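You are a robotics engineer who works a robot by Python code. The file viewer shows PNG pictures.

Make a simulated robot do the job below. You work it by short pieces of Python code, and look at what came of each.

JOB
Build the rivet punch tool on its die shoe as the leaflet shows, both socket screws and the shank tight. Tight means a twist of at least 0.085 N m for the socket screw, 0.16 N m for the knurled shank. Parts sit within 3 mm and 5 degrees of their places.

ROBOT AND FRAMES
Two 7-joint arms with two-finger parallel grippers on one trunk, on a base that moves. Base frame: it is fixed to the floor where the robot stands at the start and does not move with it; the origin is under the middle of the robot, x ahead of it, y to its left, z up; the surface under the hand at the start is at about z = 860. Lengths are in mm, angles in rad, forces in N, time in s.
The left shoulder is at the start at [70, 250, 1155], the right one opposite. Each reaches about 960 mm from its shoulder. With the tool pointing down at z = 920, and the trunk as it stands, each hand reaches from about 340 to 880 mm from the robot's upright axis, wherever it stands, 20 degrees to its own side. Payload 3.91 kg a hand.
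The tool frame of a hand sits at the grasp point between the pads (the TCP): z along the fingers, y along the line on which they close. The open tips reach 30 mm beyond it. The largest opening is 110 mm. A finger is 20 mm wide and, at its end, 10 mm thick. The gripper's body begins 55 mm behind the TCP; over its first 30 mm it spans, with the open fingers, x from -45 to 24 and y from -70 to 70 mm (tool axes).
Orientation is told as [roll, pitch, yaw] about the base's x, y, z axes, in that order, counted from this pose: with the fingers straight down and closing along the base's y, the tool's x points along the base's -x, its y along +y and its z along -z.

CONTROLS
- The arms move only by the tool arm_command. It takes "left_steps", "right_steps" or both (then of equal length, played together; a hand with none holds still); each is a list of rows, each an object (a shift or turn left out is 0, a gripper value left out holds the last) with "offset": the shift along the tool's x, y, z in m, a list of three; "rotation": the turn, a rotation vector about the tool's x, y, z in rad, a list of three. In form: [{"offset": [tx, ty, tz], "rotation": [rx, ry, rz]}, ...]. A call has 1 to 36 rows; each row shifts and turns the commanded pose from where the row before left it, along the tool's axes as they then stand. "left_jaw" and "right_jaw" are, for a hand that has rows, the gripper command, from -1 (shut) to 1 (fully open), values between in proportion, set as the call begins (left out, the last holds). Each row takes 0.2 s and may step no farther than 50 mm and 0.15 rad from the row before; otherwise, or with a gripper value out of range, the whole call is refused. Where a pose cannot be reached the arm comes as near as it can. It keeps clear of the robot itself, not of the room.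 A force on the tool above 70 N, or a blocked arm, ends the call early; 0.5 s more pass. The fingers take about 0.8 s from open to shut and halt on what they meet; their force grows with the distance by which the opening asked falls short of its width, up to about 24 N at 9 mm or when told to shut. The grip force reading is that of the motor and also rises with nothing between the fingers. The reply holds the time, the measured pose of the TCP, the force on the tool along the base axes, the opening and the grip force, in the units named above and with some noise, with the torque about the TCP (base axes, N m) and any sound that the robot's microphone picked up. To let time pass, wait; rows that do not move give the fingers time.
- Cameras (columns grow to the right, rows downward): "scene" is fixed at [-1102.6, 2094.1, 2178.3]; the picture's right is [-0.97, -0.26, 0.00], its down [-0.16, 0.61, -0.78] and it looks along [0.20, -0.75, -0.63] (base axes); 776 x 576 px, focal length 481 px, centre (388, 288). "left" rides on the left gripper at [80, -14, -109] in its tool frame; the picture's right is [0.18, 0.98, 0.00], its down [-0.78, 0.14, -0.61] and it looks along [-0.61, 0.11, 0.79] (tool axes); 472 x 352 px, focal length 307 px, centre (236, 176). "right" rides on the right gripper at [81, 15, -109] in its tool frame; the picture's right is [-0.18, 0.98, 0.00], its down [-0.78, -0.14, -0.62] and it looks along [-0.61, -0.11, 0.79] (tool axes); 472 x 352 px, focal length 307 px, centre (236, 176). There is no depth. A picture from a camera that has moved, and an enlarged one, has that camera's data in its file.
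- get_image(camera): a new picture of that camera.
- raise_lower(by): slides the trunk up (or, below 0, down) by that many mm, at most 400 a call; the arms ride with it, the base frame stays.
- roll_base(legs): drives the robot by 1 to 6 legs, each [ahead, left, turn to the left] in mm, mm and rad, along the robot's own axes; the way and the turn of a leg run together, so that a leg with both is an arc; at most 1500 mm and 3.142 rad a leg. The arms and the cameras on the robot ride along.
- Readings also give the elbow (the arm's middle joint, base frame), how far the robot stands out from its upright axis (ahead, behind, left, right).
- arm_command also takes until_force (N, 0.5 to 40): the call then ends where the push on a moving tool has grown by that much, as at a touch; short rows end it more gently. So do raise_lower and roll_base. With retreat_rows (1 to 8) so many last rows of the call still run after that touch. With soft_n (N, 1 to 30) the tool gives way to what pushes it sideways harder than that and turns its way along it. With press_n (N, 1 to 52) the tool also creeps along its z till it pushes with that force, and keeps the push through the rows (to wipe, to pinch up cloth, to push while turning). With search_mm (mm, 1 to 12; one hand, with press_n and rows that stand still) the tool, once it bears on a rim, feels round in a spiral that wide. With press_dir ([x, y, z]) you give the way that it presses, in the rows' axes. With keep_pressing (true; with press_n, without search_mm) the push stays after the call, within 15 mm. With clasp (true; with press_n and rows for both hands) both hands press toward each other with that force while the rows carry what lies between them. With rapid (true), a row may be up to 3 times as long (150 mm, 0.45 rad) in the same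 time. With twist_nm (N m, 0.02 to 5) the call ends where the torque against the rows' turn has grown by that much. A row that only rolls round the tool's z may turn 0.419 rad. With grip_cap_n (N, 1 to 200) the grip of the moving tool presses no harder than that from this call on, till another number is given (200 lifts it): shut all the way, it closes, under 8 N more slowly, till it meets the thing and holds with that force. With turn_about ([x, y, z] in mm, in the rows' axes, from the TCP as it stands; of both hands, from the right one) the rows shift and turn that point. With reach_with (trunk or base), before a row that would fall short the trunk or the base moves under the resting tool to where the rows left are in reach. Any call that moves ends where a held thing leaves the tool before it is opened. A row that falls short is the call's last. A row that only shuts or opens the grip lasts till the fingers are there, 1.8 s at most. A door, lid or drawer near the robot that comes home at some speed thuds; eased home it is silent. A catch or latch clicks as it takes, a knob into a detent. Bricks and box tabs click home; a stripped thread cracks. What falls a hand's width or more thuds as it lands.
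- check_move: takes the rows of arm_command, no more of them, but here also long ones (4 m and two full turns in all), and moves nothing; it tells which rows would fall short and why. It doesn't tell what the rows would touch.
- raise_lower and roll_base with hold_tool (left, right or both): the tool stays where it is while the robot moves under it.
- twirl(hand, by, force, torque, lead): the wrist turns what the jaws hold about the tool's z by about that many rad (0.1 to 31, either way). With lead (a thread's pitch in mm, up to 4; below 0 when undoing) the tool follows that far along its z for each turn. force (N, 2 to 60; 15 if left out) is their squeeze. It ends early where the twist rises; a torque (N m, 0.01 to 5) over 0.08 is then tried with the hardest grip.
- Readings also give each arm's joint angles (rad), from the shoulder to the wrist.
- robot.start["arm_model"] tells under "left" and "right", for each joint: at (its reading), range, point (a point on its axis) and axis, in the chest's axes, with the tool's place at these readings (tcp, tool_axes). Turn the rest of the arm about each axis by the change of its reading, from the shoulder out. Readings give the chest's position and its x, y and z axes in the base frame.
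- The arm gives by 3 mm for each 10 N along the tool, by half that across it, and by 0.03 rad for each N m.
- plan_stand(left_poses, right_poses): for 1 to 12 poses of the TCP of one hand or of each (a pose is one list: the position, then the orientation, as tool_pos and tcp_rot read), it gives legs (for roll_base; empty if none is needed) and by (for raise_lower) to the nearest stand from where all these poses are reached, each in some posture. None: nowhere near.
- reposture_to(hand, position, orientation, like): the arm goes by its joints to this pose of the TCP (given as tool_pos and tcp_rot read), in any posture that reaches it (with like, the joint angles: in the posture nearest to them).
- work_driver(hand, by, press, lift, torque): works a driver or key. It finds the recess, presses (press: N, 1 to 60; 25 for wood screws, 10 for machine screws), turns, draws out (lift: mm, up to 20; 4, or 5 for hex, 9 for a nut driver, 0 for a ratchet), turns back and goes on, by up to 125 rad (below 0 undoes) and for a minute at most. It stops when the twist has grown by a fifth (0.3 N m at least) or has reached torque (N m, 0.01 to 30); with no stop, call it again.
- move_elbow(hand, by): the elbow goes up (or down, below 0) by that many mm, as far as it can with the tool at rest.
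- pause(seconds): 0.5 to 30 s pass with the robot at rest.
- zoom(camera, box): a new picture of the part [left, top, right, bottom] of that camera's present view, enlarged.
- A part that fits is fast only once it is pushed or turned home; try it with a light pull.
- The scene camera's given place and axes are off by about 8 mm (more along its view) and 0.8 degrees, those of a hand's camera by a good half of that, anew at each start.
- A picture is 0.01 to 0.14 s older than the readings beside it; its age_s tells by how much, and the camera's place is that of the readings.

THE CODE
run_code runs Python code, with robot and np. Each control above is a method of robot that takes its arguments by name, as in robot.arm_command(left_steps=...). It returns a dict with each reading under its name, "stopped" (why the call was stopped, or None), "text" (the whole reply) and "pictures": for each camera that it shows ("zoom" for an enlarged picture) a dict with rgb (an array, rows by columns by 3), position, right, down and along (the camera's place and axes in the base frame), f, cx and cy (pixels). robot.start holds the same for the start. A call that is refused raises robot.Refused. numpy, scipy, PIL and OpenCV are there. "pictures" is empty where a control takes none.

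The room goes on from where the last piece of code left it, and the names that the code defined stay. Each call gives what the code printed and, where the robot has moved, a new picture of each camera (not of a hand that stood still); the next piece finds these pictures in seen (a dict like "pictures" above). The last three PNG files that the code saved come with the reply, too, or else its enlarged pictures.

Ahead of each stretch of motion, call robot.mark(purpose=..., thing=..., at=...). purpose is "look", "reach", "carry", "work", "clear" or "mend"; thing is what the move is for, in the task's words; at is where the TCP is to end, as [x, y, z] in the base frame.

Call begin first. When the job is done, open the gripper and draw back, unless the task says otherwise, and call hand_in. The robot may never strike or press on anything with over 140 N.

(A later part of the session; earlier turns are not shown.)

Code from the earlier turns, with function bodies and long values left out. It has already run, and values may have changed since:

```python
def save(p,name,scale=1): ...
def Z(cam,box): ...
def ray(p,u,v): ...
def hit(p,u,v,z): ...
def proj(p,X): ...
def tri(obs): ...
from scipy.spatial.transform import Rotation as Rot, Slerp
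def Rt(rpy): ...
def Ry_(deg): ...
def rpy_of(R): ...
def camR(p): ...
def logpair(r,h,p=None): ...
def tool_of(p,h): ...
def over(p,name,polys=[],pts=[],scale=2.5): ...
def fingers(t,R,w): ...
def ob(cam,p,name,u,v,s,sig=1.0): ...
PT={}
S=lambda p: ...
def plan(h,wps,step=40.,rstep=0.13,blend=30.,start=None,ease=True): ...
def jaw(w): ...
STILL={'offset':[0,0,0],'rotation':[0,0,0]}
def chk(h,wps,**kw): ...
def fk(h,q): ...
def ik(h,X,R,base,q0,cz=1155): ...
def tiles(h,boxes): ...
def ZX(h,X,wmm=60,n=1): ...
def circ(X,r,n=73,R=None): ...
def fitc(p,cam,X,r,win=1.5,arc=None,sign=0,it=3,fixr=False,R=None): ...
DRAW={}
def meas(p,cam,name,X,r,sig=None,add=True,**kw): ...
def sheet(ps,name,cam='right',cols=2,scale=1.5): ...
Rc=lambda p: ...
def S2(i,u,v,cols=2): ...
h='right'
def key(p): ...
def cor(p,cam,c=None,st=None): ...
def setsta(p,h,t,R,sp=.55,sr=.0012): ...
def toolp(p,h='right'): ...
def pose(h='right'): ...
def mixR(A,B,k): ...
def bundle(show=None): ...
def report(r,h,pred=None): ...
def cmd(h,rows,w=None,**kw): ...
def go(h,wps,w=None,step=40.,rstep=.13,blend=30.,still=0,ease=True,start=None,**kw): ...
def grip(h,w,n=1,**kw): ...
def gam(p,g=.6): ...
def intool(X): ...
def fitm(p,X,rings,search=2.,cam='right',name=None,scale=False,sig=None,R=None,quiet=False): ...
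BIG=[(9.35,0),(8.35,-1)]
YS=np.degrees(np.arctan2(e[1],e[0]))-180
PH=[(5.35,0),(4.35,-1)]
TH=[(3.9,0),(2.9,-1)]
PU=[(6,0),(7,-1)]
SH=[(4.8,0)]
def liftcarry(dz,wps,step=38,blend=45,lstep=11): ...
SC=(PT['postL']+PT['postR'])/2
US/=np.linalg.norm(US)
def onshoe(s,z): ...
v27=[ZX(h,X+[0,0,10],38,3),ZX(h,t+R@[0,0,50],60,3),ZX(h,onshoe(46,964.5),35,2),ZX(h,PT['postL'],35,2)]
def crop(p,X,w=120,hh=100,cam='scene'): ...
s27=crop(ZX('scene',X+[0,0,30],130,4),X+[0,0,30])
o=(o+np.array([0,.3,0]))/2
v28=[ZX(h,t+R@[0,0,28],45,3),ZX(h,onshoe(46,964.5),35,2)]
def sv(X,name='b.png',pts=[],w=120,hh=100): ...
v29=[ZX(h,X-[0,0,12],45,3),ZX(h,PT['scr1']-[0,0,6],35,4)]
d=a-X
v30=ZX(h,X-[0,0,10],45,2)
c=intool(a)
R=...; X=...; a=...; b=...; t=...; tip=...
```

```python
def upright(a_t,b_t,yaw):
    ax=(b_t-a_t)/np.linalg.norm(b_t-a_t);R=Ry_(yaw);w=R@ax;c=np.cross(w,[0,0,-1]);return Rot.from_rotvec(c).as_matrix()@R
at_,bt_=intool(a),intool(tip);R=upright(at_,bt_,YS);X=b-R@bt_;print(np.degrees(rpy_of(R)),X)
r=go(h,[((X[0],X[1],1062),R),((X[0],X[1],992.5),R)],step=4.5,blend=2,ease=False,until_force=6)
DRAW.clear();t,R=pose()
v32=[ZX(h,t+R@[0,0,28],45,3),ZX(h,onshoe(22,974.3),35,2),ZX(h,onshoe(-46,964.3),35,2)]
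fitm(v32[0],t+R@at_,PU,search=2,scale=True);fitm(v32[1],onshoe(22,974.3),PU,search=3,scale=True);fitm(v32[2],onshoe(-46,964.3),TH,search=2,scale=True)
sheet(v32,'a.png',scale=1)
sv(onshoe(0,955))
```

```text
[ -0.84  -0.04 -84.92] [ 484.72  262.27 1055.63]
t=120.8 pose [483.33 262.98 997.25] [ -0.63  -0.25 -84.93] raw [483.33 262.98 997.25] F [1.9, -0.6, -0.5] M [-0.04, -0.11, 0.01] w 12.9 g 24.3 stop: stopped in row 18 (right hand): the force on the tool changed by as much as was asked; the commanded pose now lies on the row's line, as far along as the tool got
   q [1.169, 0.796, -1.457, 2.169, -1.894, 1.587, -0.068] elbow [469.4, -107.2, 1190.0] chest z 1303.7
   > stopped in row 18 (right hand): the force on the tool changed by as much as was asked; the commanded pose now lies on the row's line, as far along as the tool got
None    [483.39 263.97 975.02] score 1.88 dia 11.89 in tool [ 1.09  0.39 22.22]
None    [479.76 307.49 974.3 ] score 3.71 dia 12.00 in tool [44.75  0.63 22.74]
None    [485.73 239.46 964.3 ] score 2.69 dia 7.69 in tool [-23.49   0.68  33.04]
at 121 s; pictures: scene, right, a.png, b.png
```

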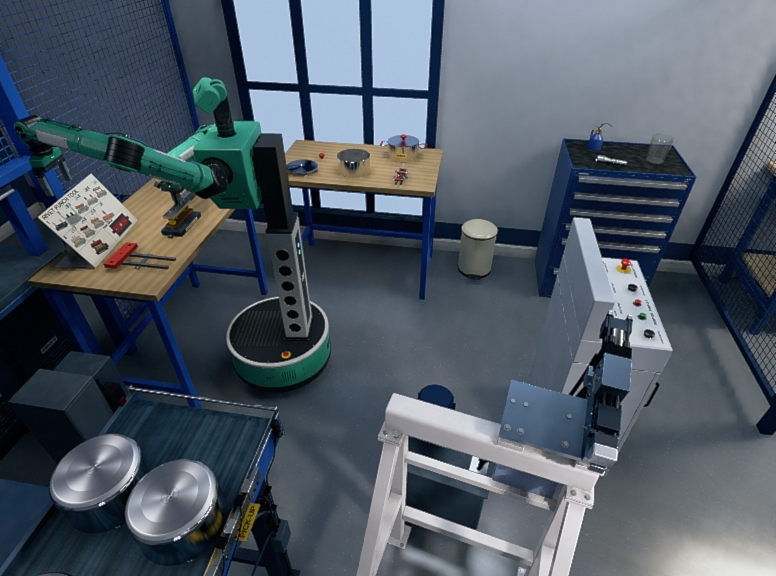

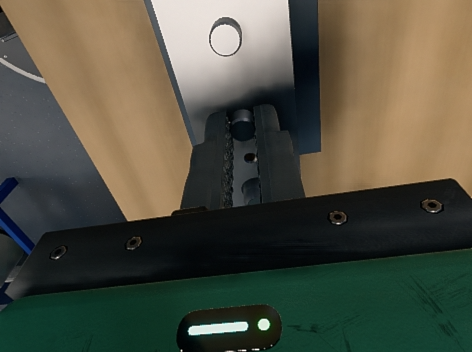

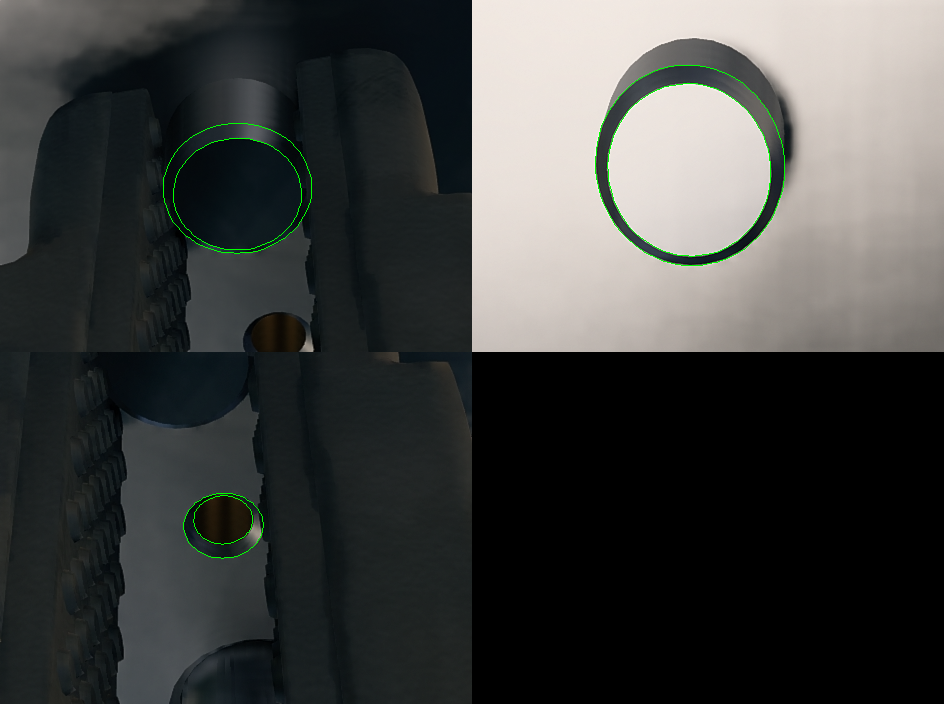

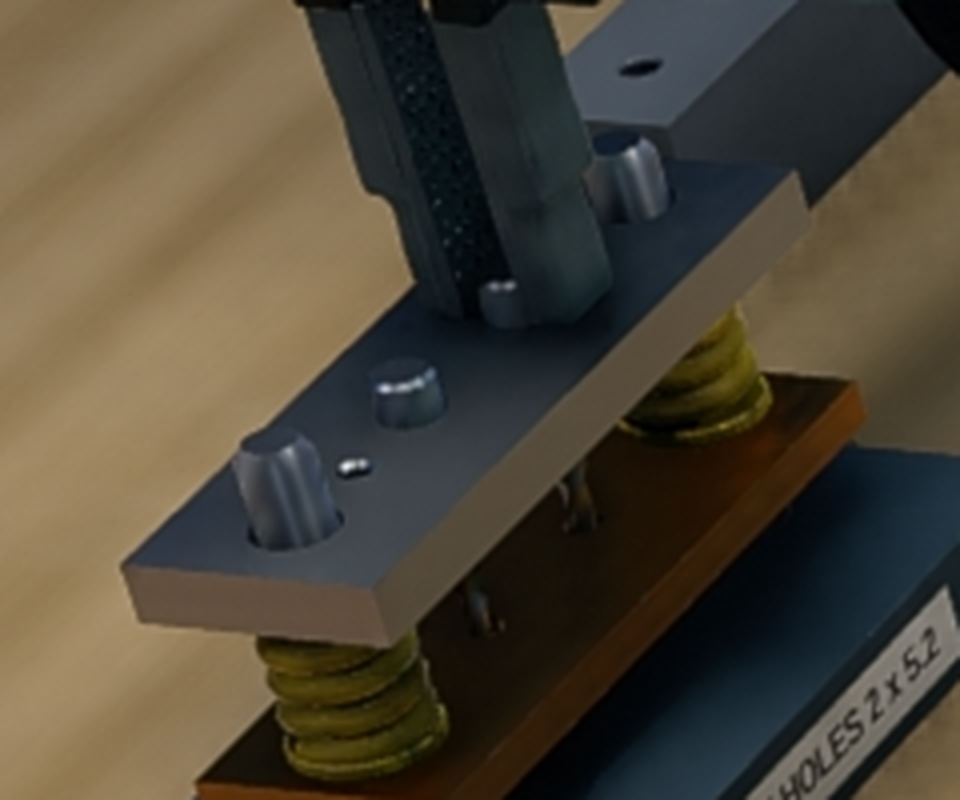

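```python
C=PT['redC'];e=PT['redL']-PT['redR'];YP=np.degrees(np.arctan2(e[1],e[0]))-180;u=e/np.linalg.norm(e);print(C,YP)
robot.mark(purpose='clear',thing='second punch',at=[484,263,1035])
r=grip(h,34)
robot.mark(purpose='reach',thing='red top plate',at=[float(C[0]),float(C[1]),906])
t,R=pose()
r=go(h,[((t[0],t[1],1050),Ry_(YS)),((C[0],C[1],1035),Ry_(YP)),((C[0],C[1],955),Ry_(YP))],w=78,blend=26,still=1)
DRAW.clear();v33=[ZX(h,C-60*u,50,2),ZX(h,C,35,2),ZX(h,C+46*u,35,2)]
RC=[(6.2,0),(5.1,-1.1)];RS=[(4.3,0),(3.3,-1)]
a=fitm(v33[1],C,RC,search=4,scale=True,name='redC');fitm(v33[0],a-70*u,BIG,search=1.5,scale=True,name='redR');fitm(v33[0],a-46*u,RS,search=1.5,scale=True,name='redsR');fitm(v33[2],a+46*u,RS,search=1.5,scale=True,name='redsL')
sheet(v33,'a.png')
bundle(['redC','redR','postL','postR','tapL','scr1']);print(pose()[0],intool(PT['redC']))
```

```text
[577.69 624.39 894.46] -84.95611685115782
t=122.1 pose [483.23 262.71 997.67] [ -0.68  -0.01 -84.97] raw [483.14 262.49 998.02] F [-0.3, -1.5, -0.1] M [-0.01, 0.03, -0.03] w 33.6 g 0.1 stop: None
   q [1.168, 0.799, -1.454, 2.173, -1.89, 1.58, -0.07] elbow [471.1, -108.2, 1191.9] chest z 1303.8
t=126.1 pose [577.14 625.3  955.21] [ -0.07   0.34 -85.09] raw [576.93 625.64 955.29] F [-0.7, 0.3, -0.1] M [0.07, 0.03, 0.01] w 78.6 g 0.1 stop: None
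   q [1.257, -0.164, -1.511, 0.981, -1.89, 1.482, -0.274] elbow [488.8, 263.2, 1182.8] chest z 1304.5
redC    [578.13 624.1  894.46] score 2.35 dia 12.56 in tool [-1.63  0.96 60.75]
redR    [584.26 554.54 894.45] score 1.97 dia 18.65 in tool [-71.47   1.12  60.34]
redsR   [582.16 578.3  894.45] score 2.22 dia 7.82 in tool [-47.61   1.06  60.48]
redsL   [574.09 669.86 894.46] score 2.41 dia 7.93 in tool [44.3   0.86 61.02]
right [-2.39  5.7  -1.08] [-0.18 -0.56  0.16] sd [0.26 0.32 0.46] [0.05 0.05 0.05] cost 96.6 dof 189
postL [476.69 354.75 984.84] sd [0.24 0.25 0.6 ] res r0.7 s0.6 r0.1 r0.1 r0.2 r0.1 r0.3
postR [489.05 215.57 979.34] sd [0.22 0.26 0.54] res s1.5 r0.2 r0.4 r0.2
redC [577.8  624.3  894.43] sd [0.35 0.34 0.62] res s0.6 l0.6 r0.2 r0.3
redR [583.98 554.91 894.53] sd [0.34 0.4  0.61] res s0.2 l0.6 r0.3 r0.2
scr1 [609.79 -14.54 918.57] sd [0.28 0.46 0.66] res r0.3 r0.6 s1.0 r0.3
tapL [479.12 331.08 964.33] sd [0.24 0.4  1.13] res r0.2 r0.1
[576.85 625.4  955.04] [-1.55  0.93 60.6 ]
at 126 s; pictures: scene, right, a.png
```

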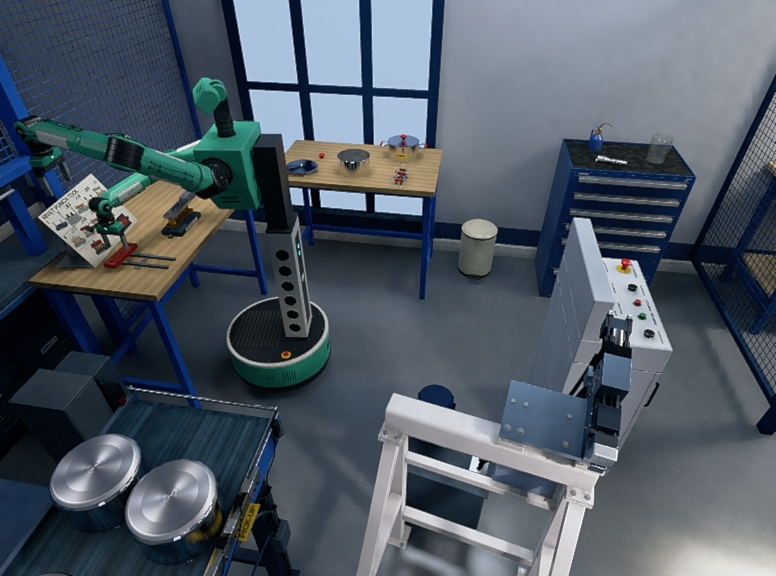

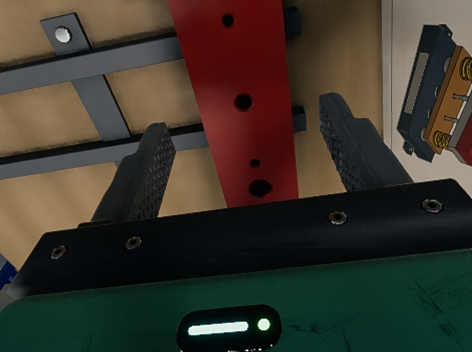

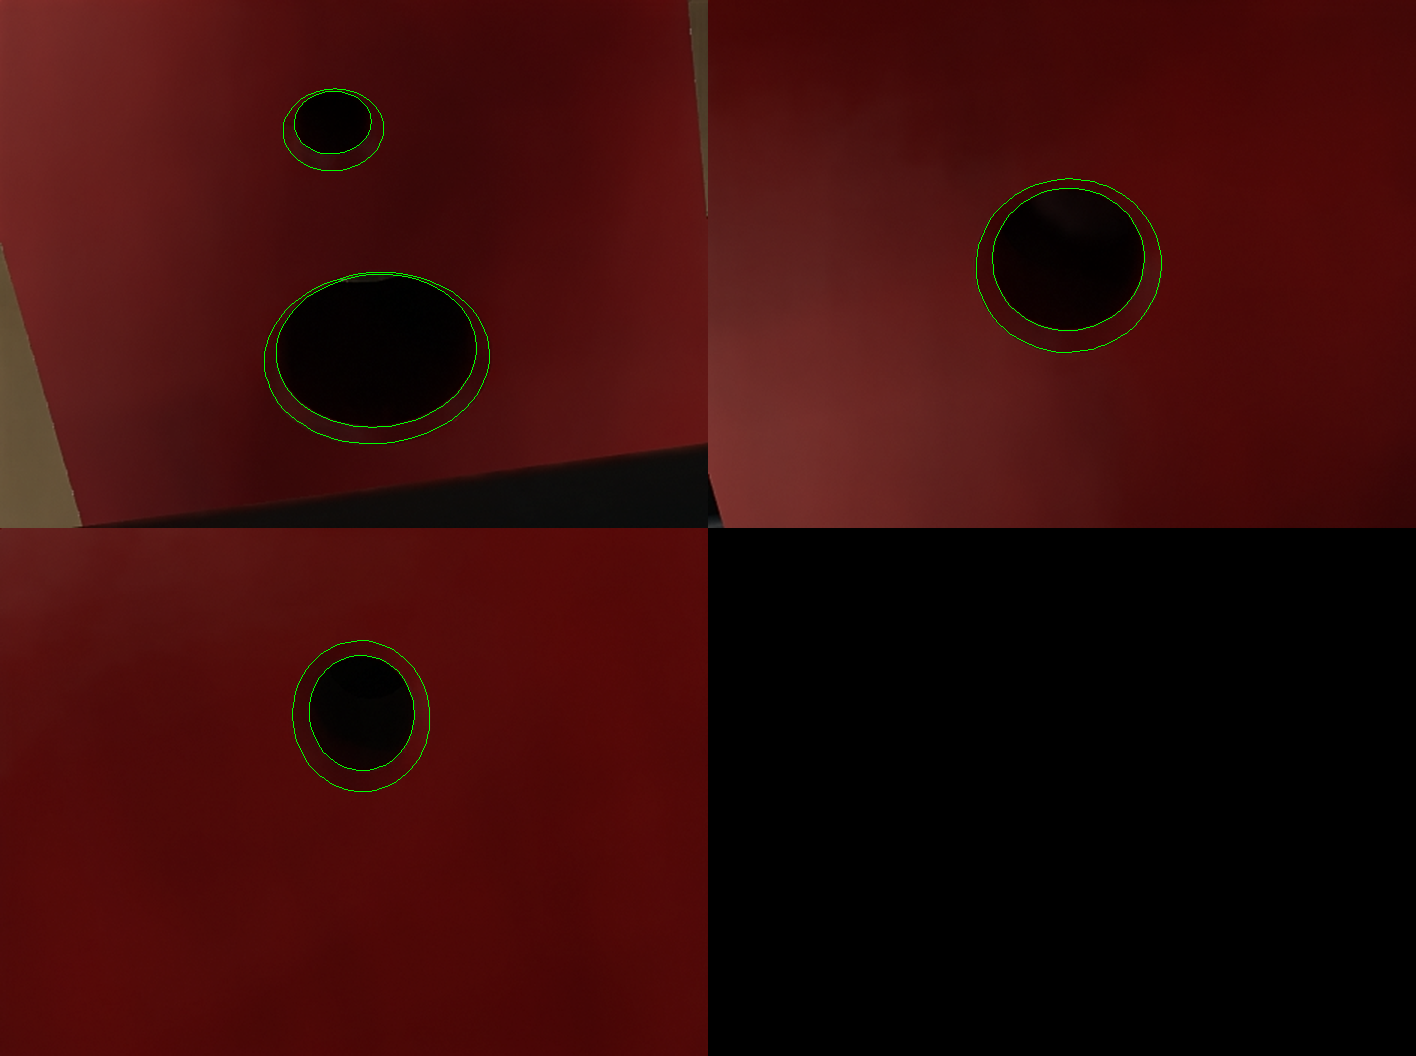

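```python
C=PT['redC'];RC=[(6.28,0),(5.17,-1.1)];RS=[(3.95,0),(2.97,-1)]
r=go(h,[((C[0],C[1],935),Ry_(YP)),((C[0],C[1],905.5),Ry_(YP))],w=68,step=18,blend=4,still=1)
DRAW.clear();v34=[ZX(h,C,30),ZX(h,C+46*u,30)]
a=fitm(v34[0],C,RC,search=3,scale=True,name='redC');fitm(v34[1],a+46*u,RS,search=1.5,scale=True,name='redsL')
c=intool(a)
if np.linalg.norm(c[:2])<2.3 and abs(r['right_force'][2])<3:
    r=grip(h,0)
    t,R=pose()
    robot.mark(purpose='carry',thing='red top plate',at=[float(SC[0]),float(SC[1]),997])
    r=go(h,[((t[0],t[1],940),Ry_(YP))],step=14)
    t,R=pose();v35=[ZX(h,t+R@c,30),ZX(h,t+R@(c+[46,0,0]),30)]
    a=fitm(v35[0],t+R@c,RC,search=3,scale=True);fitm(v35[1],a+R@[46,0,0],RS,search=1.5,scale=True)
    sheet(v34+v35,'a.png',scale=1);sv(a)
```

```text
t=127.2 pose [578.77 623.   907.74] [ -0.22  -0.51 -84.61] raw [578.77 623.   907.74] F [-0.4, 0.0, 0.5] M [-0.03, 0.0, -0.04] w 68.5 g 0.0 stop: None
   q [1.203, -0.195, -1.552, 0.887, -1.913, 1.419, -0.326] elbow [474.1, 275.1, 1167.5] chest z 1304.5
redC    [577.59 624.56 894.43] score 2.16 dia 12.50 in tool [ 1.78 -0.98 13.3 ]
redsL   [573.41 670.06 894.43] score 2.42 dia 7.97 in tool [47.47 -0.87 12.89]
t=128.2 pose [579.02 623.29 907.86] [ -0.05  -0.55 -84.6 ] raw [579.23 623.52 907.96] F [-1.0, -1.2, 0.9] M [0.01, -0.08, 0.0] w 56.0 g 23.8 stop: None
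   q [1.203, -0.195, -1.555, 0.888, -1.916, 1.417, -0.323] elbow [474.1, 275.1, 1167.5] chest z 1304.5
t=129.5 pose [579.55 623.4  939.03] [  0.12   0.25 -85.05] raw [579.87 623.48 938.43] F [-0.5, -0.3, -5.5] M [-0.01, 0.04, -0.01] w 56.0 g 24.2 stop: None
   q [1.241, -0.166, -1.531, 0.962, -1.897, 1.452, -0.283] elbow [482.0, 262.3, 1181.3] chest z 1303.9
None    [579.81 624.25 925.73] score 1.90 dia 12.53 in tool [ 0.77  0.31 13.3 ]
None    [576.03 670.01 925.93] score 2.10 dia 8.07 in tool [46.68  0.49 13.3 ]
at 129 s; pictures: scene, right, a.png, b.png
```

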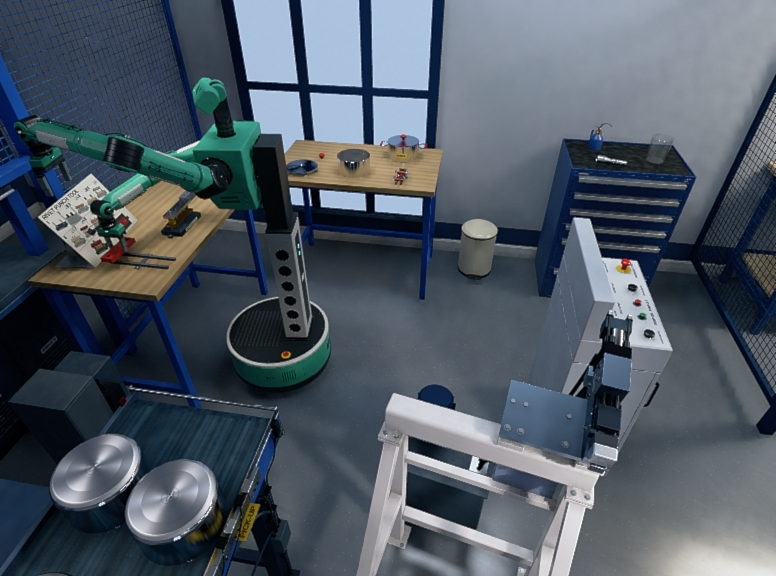

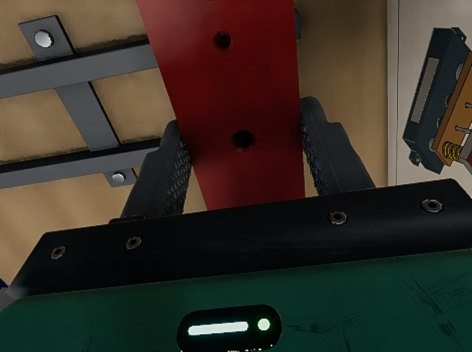

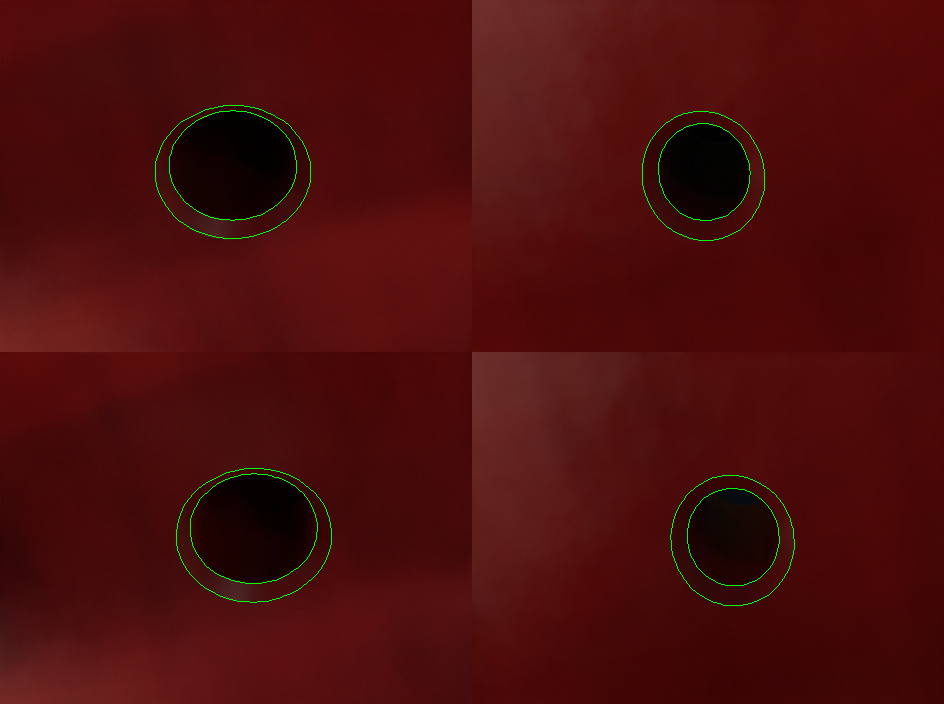

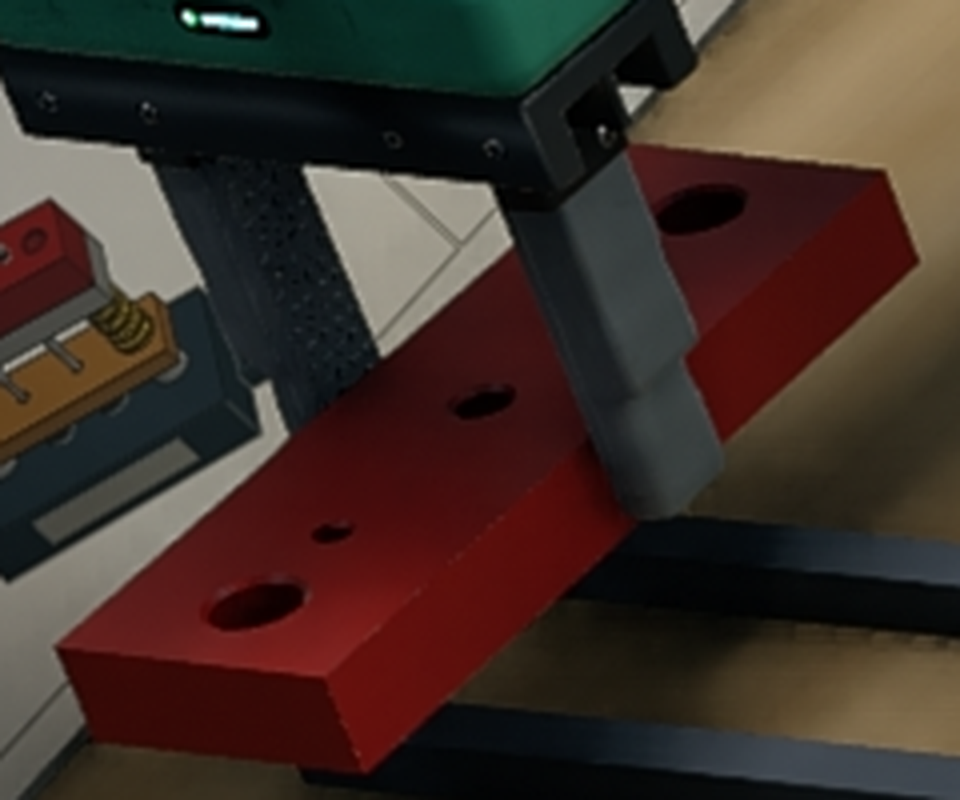

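```python
SC=(PT['postL']+PT['postR'])/2;c=np.array([.75,.3,13.3]);R=Ry_(YS);X=SC-R@c;t,_=pose()
r=go(h,[((t[0],t[1],1050),Ry_(YP)),((X[0],X[1],1062),R),((X[0],X[1],1030),R)],step=32,blend=70,still=2)
DRAW.clear();t,R=pose();v36=[ZX(h,t+R@c,30),ZX(h,t+R@(c+[46,0,0]),30)]
a=fitm(v36[0],t+R@c,RC,search=3,scale=True);a2=fitm(v36[1],a+R@[46,0,0],RS,search=1.5,scale=True);print(SC)
sv(onshoe(0,985),pts=[a,a+R@[70,0,0],a-R@[70,0,0],PT['postL']],w=140,hh=120)
```

```text
t=134.0 pose [ 482.1   284.68 1029.89] [  0.13   0.22 -85.1 ] raw [ 481.91  284.78 1029.84] F [-0.4, 0.7, -6.1] M [0.01, -0.03, 0.03] w 56.0 g 24.1 stop: None
   q [1.222, 0.742, -1.424, 2.18, -1.84, 1.635, -0.014] elbow [486.6, -88.3, 1201.6] chest z 1304.2
None    [ 482.36  285.54 1016.59] score 1.98 dia 12.52 in tool [ 0.78  0.3  13.3 ]
None    [ 478.62  331.3  1016.77] score 3.26 dia 8.00 in tool [46.7   0.48 13.3 ]
[482.87 285.16 982.09]
at 134 s; pictures: scene, right, b.png
```

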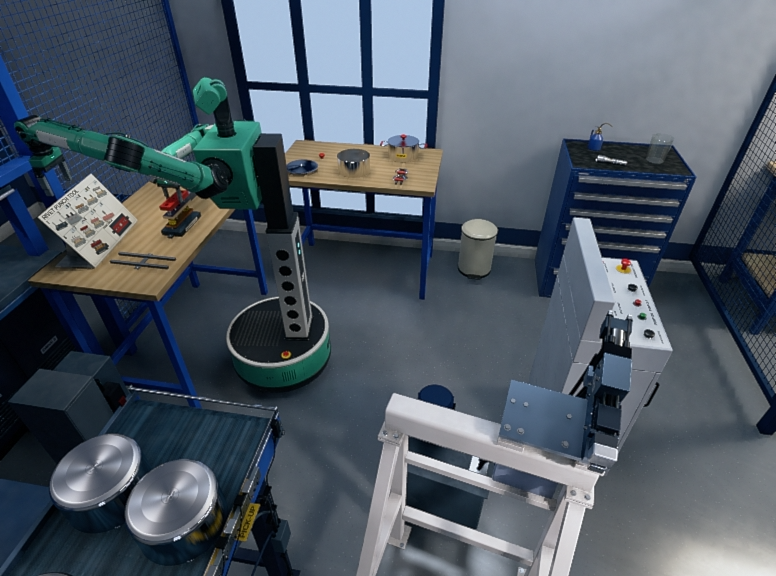

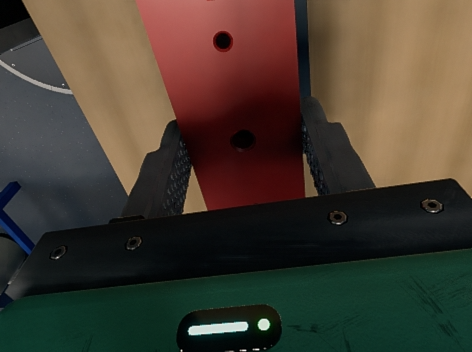

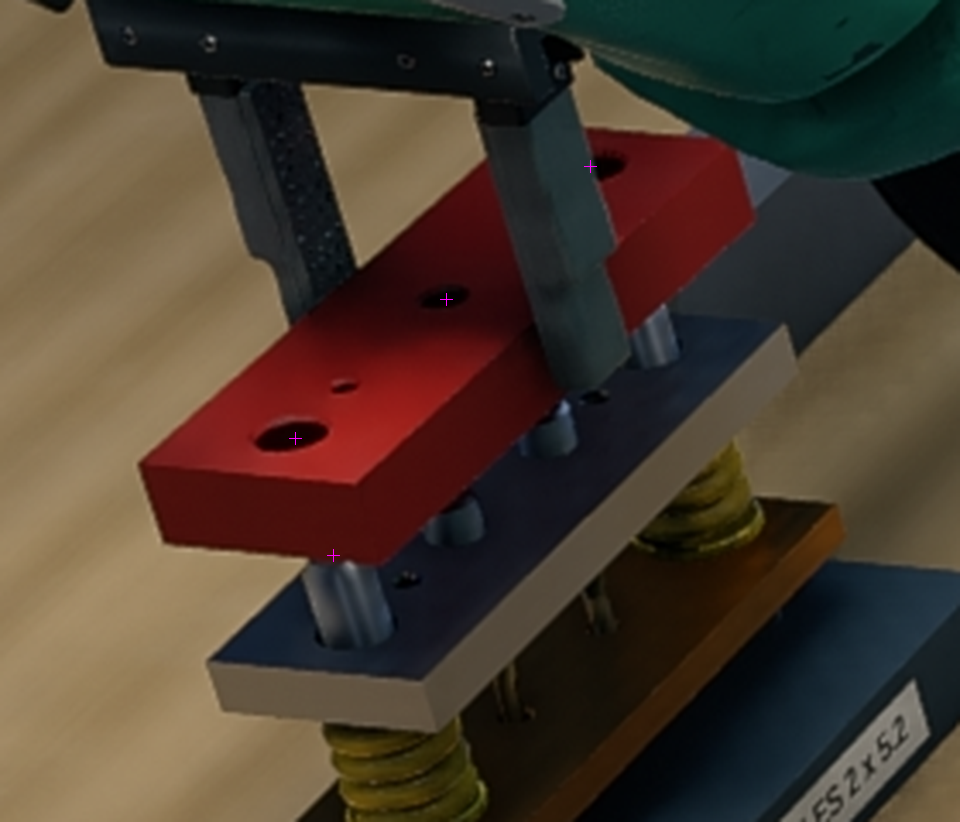

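```python
R=Ry_(YS+.1);X=SC-R@c
r=go(h,[((X[0],X[1],1023),R),((X[0],X[1],993),R)],step=4,blend=2,ease=False,until_force=10)
DRAW.clear();t,R=pose();v37=[ZX(h,t+R@c,30),ZX(h,t+R@(c+[46,0,0]),30,4)]
a=fitm(v37[0],t+R@c,RC,search=3,scale=True);a2=fitm(v37[1],a+R@[46,0,0],RS,search=1.5,scale=True)
sheet([gam(p) for p in v37],'a.png')
sv(onshoe(0,965),w=140,hh=120)
```

```text
t=136.7 pose [ 482.5   284.   1000.07] [ -0.24  -0.25 -84.86] raw [ 482.5   284.   1000.07] F [1.0, 0.1, -3.4] M [-0.04, -0.06, 0.0] w 56.0 g 24.1 stop: stopped in row 10 (right hand): the force on the tool changed by as much as was asked; the commanded pose now lies on the row's line, as far along as the tool got
   q [1.176, 0.737, -1.457, 2.15, -1.899, 1.602, -0.035] elbow [480.3, -85.3, 1190.1] chest z 1304.1
   > stopped in row 10 (right hand): the force on the tool changed by as much as was asked; the commanded pose now lies on the row's line, as far along as the tool got
None    [482.67 284.75 986.76] score 2.12 dia 12.60 in tool [ 0.78  0.29 13.3 ]
None    [478.6  330.55 986.56] score 3.27 dia 8.00 in tool [46.77  0.34 13.3 ]
at 137 s; pictures: scene, right, a.png, b.png
```

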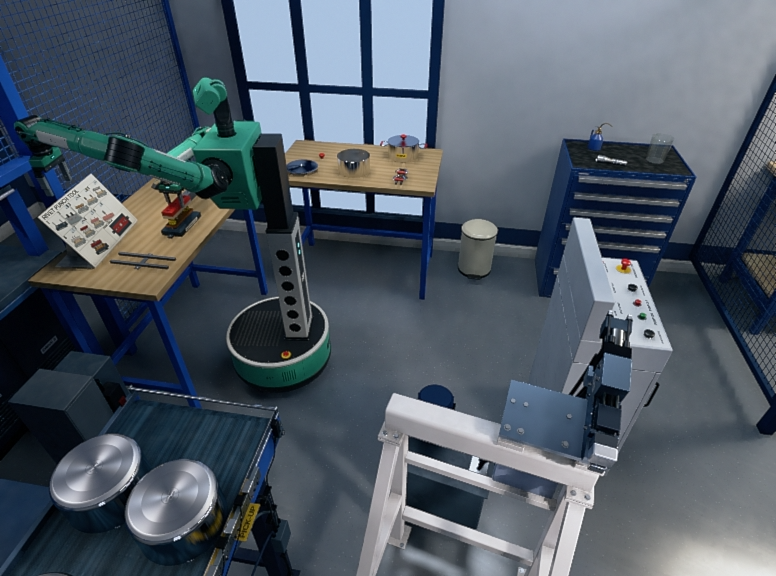

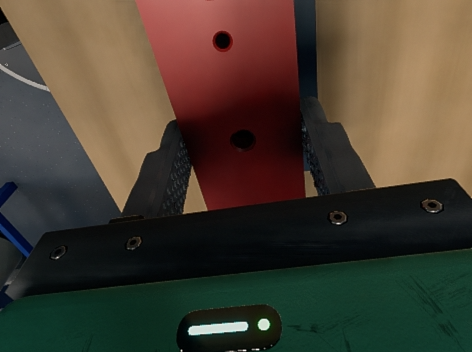

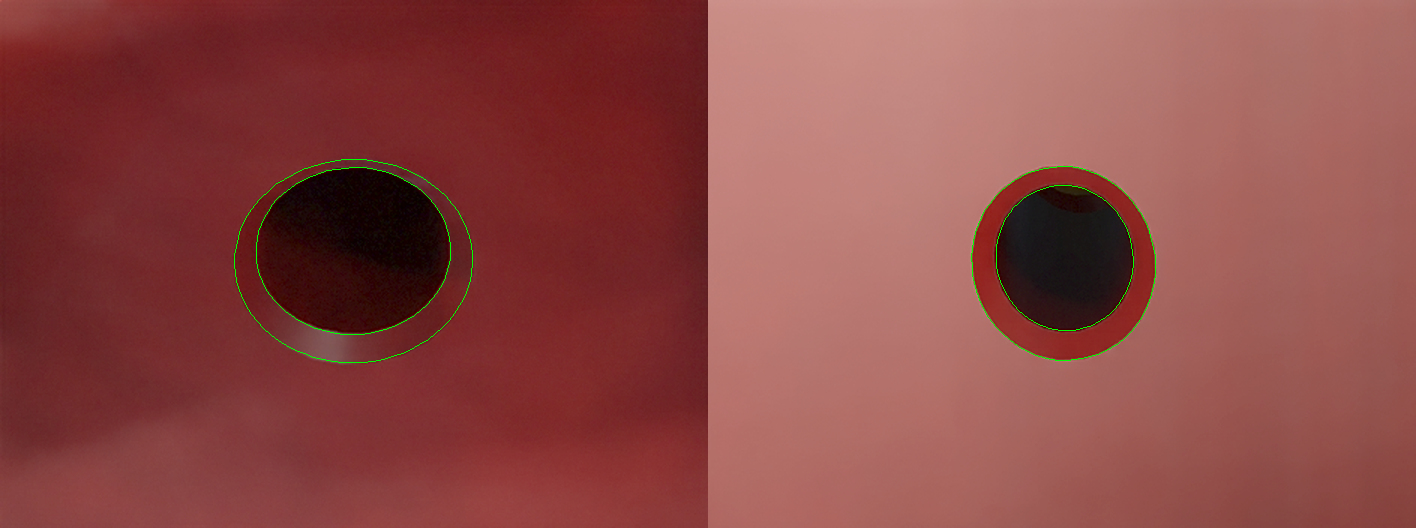

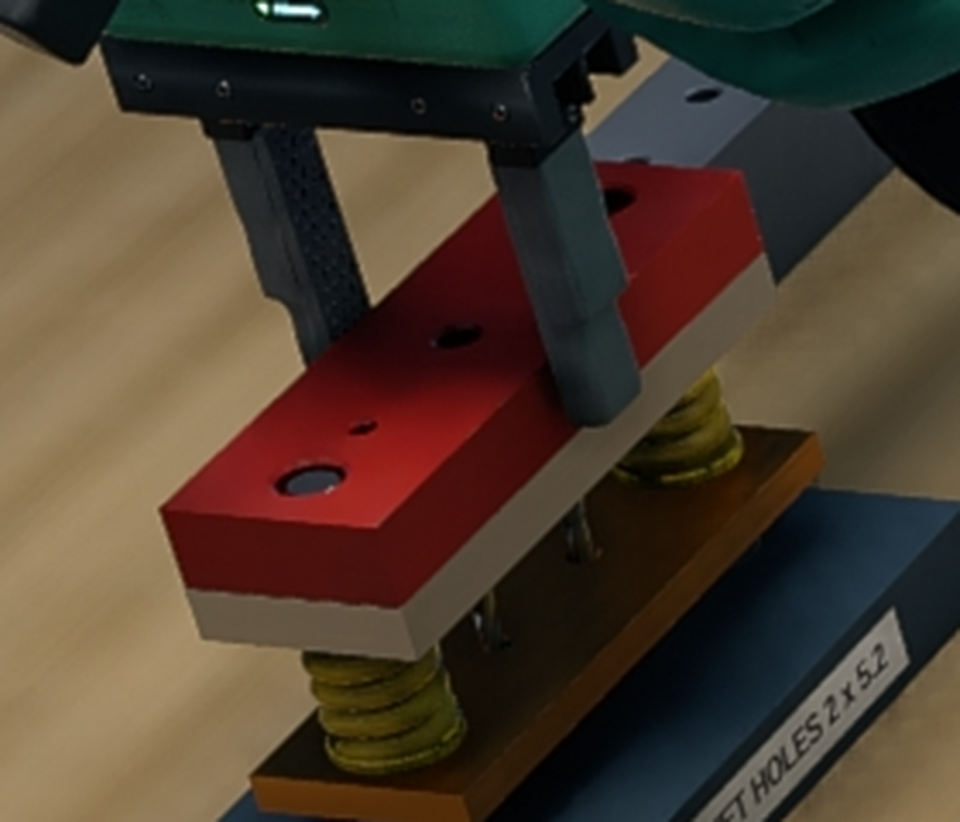

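```python
robot.mark(purpose='clear',thing='red top plate',at=[483,284,1045])
r=grip(h,68)
t,R=pose();X=PT['scr1']
robot.mark(purpose='reach',thing='first socket screw',at=[float(X[0]),float(X[1]),943])
r=go(h,[((t[0],t[1],1050),Ry_(YS)),((X[0],X[1],1030),Ry_(YS)),((X[0],X[1],972),Ry_(YS))],blend=25,still=2)
DRAW.clear();v38=[ZX(h,X-[0,0,6],30,4),ZX(h,PT['scr2']-[0,0,6],30,4),ZX(h,PT['punch2h'],30,2)]
RH=[(5.3,0),(4.3,-1)]
a=fitm(v38[2],PT['punch2h'],RH,search=4,scale=True,name='punch2h');d=a-PT['punch2h']
a=fitm(v38[0],X+d,SH,search=.7,scale=True,name='scr1');fitm(v38[0],np.r_[a[:2],904.8],[(3.95,0,[(-20,200)])],search=1,scale=True,name='scr1h')
a2=fitm(v38[1],PT['scr2']+d,SH,search=1.2,scale=True,name='scr2');fitm(v38[1],np.r_[a2[:2],904.8],[(3.95,0,[(-20,200)])],search=1,scale=True,name='scr2h')
sheet([gam(p) for p in v38],'a.png')
```

```text
t=137.3 pose [482.42 284.34 999.6 ] [ -0.25  -0.28 -84.86] raw [482.36 284.62 999.21] F [-0.4, -0.6, 0.0] M [0.02, 0.01, 0.02] w 67.9 g 0.2 stop: None
   q [1.175, 0.735, -1.459, 2.149, -1.901, 1.602, -0.035] elbow [480.3, -85.3, 1190.1] chest z 1304.3
t=140.4 pose [610.02 -15.08 971.57] [  0.18  -0.02 -84.8 ] raw [610.1  -15.29 971.41] F [0.5, -0.2, -0.4] M [-0.01, 0.01, -0.02] w 67.9 g 0.0 stop: None
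   q [1.089, 1.316, -1.379, 1.848, -1.768, 1.335, -0.885] elbow [335.2, -251.6, 1248.1] chest z 1304.6
punch2h [606.21  24.52 904.91] score 2.89 dia 10.81 in tool [39.81 -0.41 66.65]
scr1    [609.69 -15.24 918.57] score 2.88 dia 9.39 in tool [-0.11 -0.5  53.  ]
scr1h   [609.69 -15.13 904.8 ] score 2.93 dia 7.81 in tool [-0.   -0.53 66.77]
scr2    [612.77 -49.55 919.05] score 2.51 dia 9.40 in tool [-34.56  -0.54  52.53]
scr2h   [612.73 -49.92 904.8 ] score 2.76 dia 7.84 in tool [-34.92  -0.66  66.78]
at 140 s; pictures: scene, right, a.png
```

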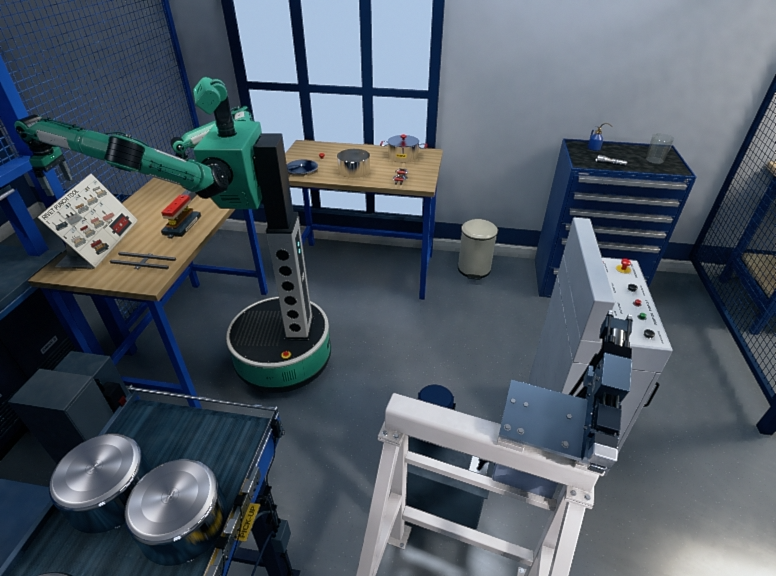

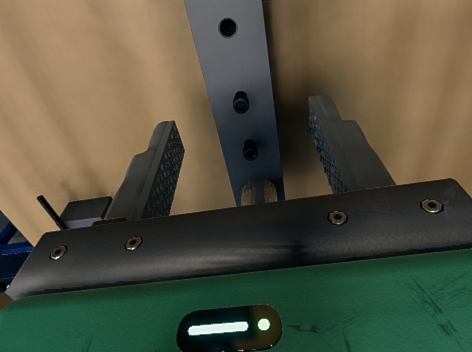

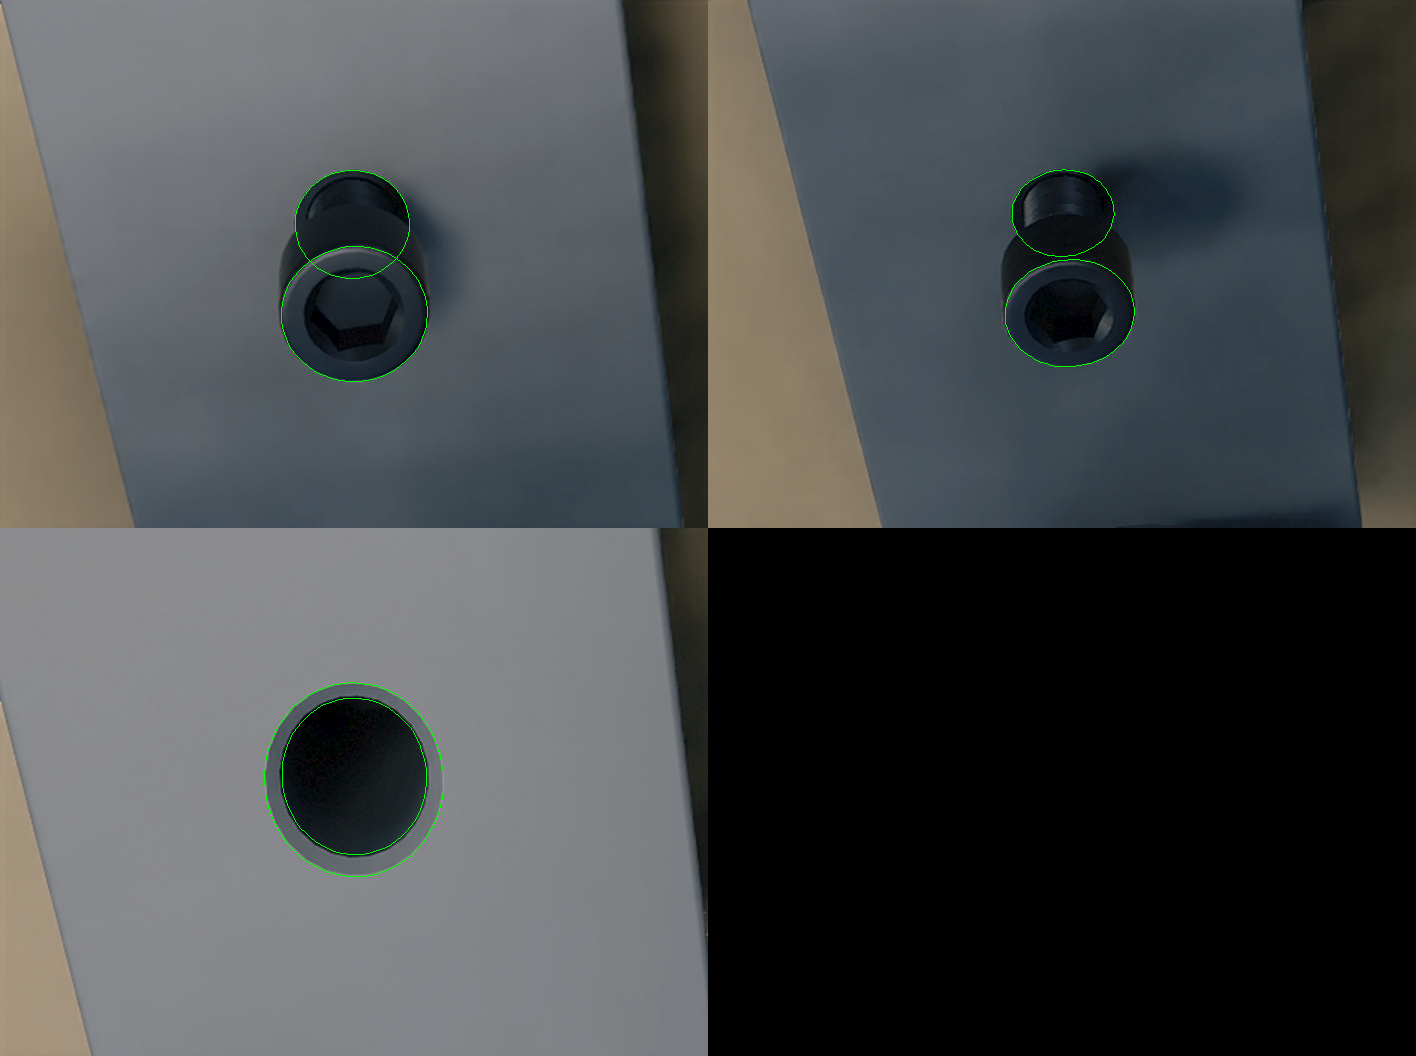

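```python
SH=[(4.7,0)];SRH=[(3.92,0,[(-20,200)])]
R=Ry_(YS);X=a-R@np.array([0,.3,0])
r=go(h,[((X[0],X[1],962),R),((X[0],X[1],942.7),R)],w=22,step=10,blend=4,still=1)
DRAW.clear();v39=ZX(h,a-[0,0,6],30,4);hh_=fitm(v39,np.r_[a[:2],904.8],SRH,search=2.5,scale=True,name='scr1h');a=fitm(v39,np.r_[hh_[:2],918.6],SH,search=.7,scale=True,name='scr1')
c=intool(a);ps=[v39]
if abs(c[0])<.8 and abs(c[1]-.3)<.8 and 23<c[2]<25.2:
    r=grip(h,0)
    X=onshoe(46,986.5);t,R=pose()
    robot.mark(purpose='carry',thing='first socket screw',at=[float(X[0]),float(X[1]),1025])
    r=liftcarry(40,[((t[0],t[1],1075),Ry_(YS)),((X[0],X[1],1100),Ry_(YS)),((X[0],X[1],1072),Ry_(YS))],lstep=10)
    DRAW[id(v39)]=DRAW[id(v39)];t,R=pose()
    v40=[ZX(h,X+[0,0,10],38,3),ZX(h,t+R@[0,0,40],40,4),ZX(h,PT['postL'],35,2)];ps+=v40
    b=fitm(v40[0],X,RS,search=4,scale=True,name='shL');a=fitm(v40[1],t+R@[0,.3,c[2]],SH,search=1.2,scale=True);fitm(v40[2],b+24*US,BIG,search=1,scale=True,name='bigL')
    sv(X+[0,0,25],pts=[t+R@[0,0,z] for z in (24,60,70)]+[X],w=100,hh=80)
sheet([gam(p) for p in ps],'a.png')
```

```text
t=141.5 pose [609.86 -15.35 942.33] [  0.05  -0.01 -84.8 ] raw [610.15 -15.4  942.12] F [0.8, 0.0, -0.2] M [0.02, -0.02, 0.01] w 21.9 g 0.1 stop: None
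   q [1.045, 1.293, -1.396, 1.815, -1.796, 1.281, -0.887] elbow [342.3, -250.8, 1244.5] chest z 1304.6
scr1h   [609.26 -14.73 904.8 ] score 2.85 dia 7.82 in tool [ 0.68 -0.58 37.53]
scr1    [609.2  -14.79 918.6 ] score 2.38 dia 9.25 in tool [ 0.62 -0.63 23.73]
at 142 s; pictures: scene, right, a.png
```

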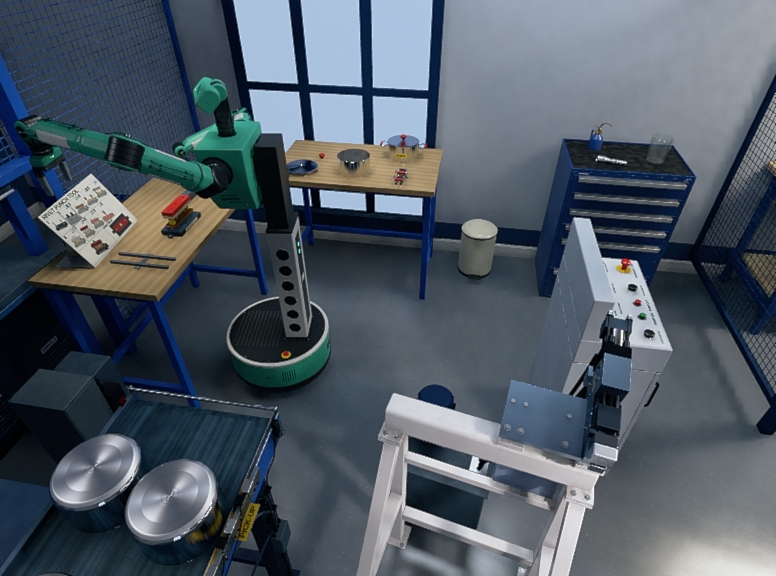

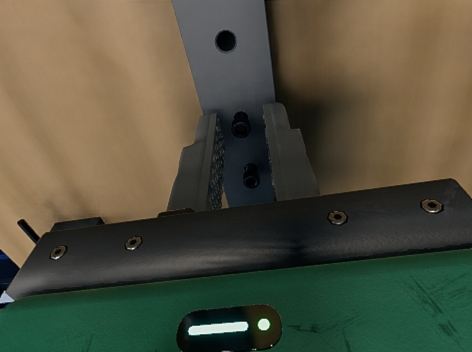

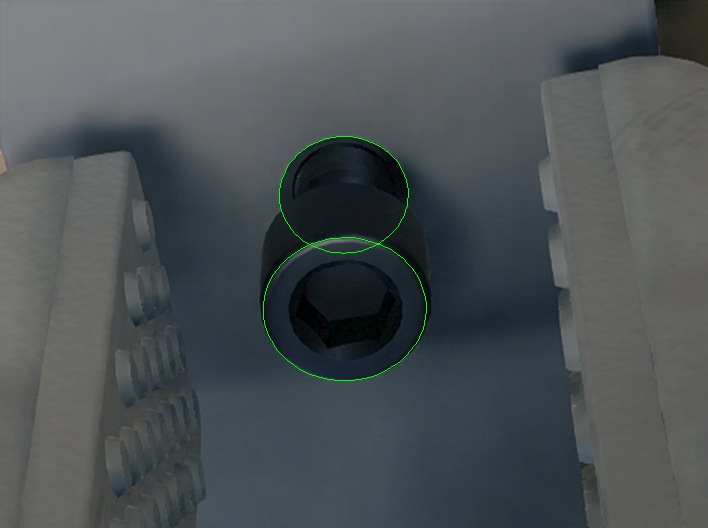

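```python
r=cmd(h,[{'offset':[.0002,-.0008,0],'rotation':[0,0,0]},STILL,STILL],w=0)
X=onshoe(46,986.5);t,R=pose()
if r['right_grasp_force']>18 and 6<r['right_width']<11:
    robot.mark(purpose='carry',thing='first socket screw',at=[float(X[0]),float(X[1]),1025])
    r=liftcarry(40,[((t[0],t[1],1075),Ry_(YS)),((X[0],X[1],1100),Ry_(YS)),((X[0],X[1],1072),Ry_(YS))],lstep=10)
    DRAW.clear();t,R=pose()
    v40=[ZX(h,X+[0,0,10],38,3),ZX(h,t+R@[0,0,40],40,4),ZX(h,PT['postL'],35,2)]
    b=fitm(v40[0],X,RS,search=4,scale=True,name='shL');a=fitm(v40[1],t+R@[0,.3,c[2]],SH,search=1.2,scale=True);fitm(v40[2],b+24*US,BIG,search=1,scale=True,name='bigL')
    s40=sv(X+[0,0,25],pts=[t+R@[0,0,z] for z in (24,60,70)]+[X],w=100,hh=80)
    sheet([gam(p) for p in v40],'a.png')
```

```text
t=142.5 pose [609.48 -15.15 942.75] [  0.05   0.03 -84.77] raw [609.98 -15.06 943.24] F [0.3, 0.1, 0.3] M [0.04, -0.03, -0.02] w 9.2 g 23.5 stop: None
   q [1.044, 1.295, -1.396, 1.819, -1.796, 1.279, -0.885] elbow [339.0, -251.4, 1241.2] chest z 1304.6
t=146.8 pose [ 479.1   331.41 1072.97] [ -0.24  -0.04 -84.86] raw [ 479.2   331.58 1073.34] F [-0.2, 0.8, -0.1] M [0.02, 0.0, 0.02] w 9.2 g 24.5 stop: None
   q [1.297, 0.602, -1.386, 2.122, -1.749, 1.71, 0.059] elbow [510.8, -34.3, 1215.0] chest z 1304.8
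shL     [478.24 329.47 986.5 ] score 2.38 dia 7.99 in tool [-1.8  -0.66 86.47]
None    [ 479.15  331.4  1049.23] score 2.15 dia 9.11 in tool [-0.01  0.15 23.73]
bigL    [476.13 353.47 986.5 ] score 2.33 dia 18.84 in tool [22.29 -0.62 86.46]
at 147 s; pictures: scene, right, b.png, a.png
```

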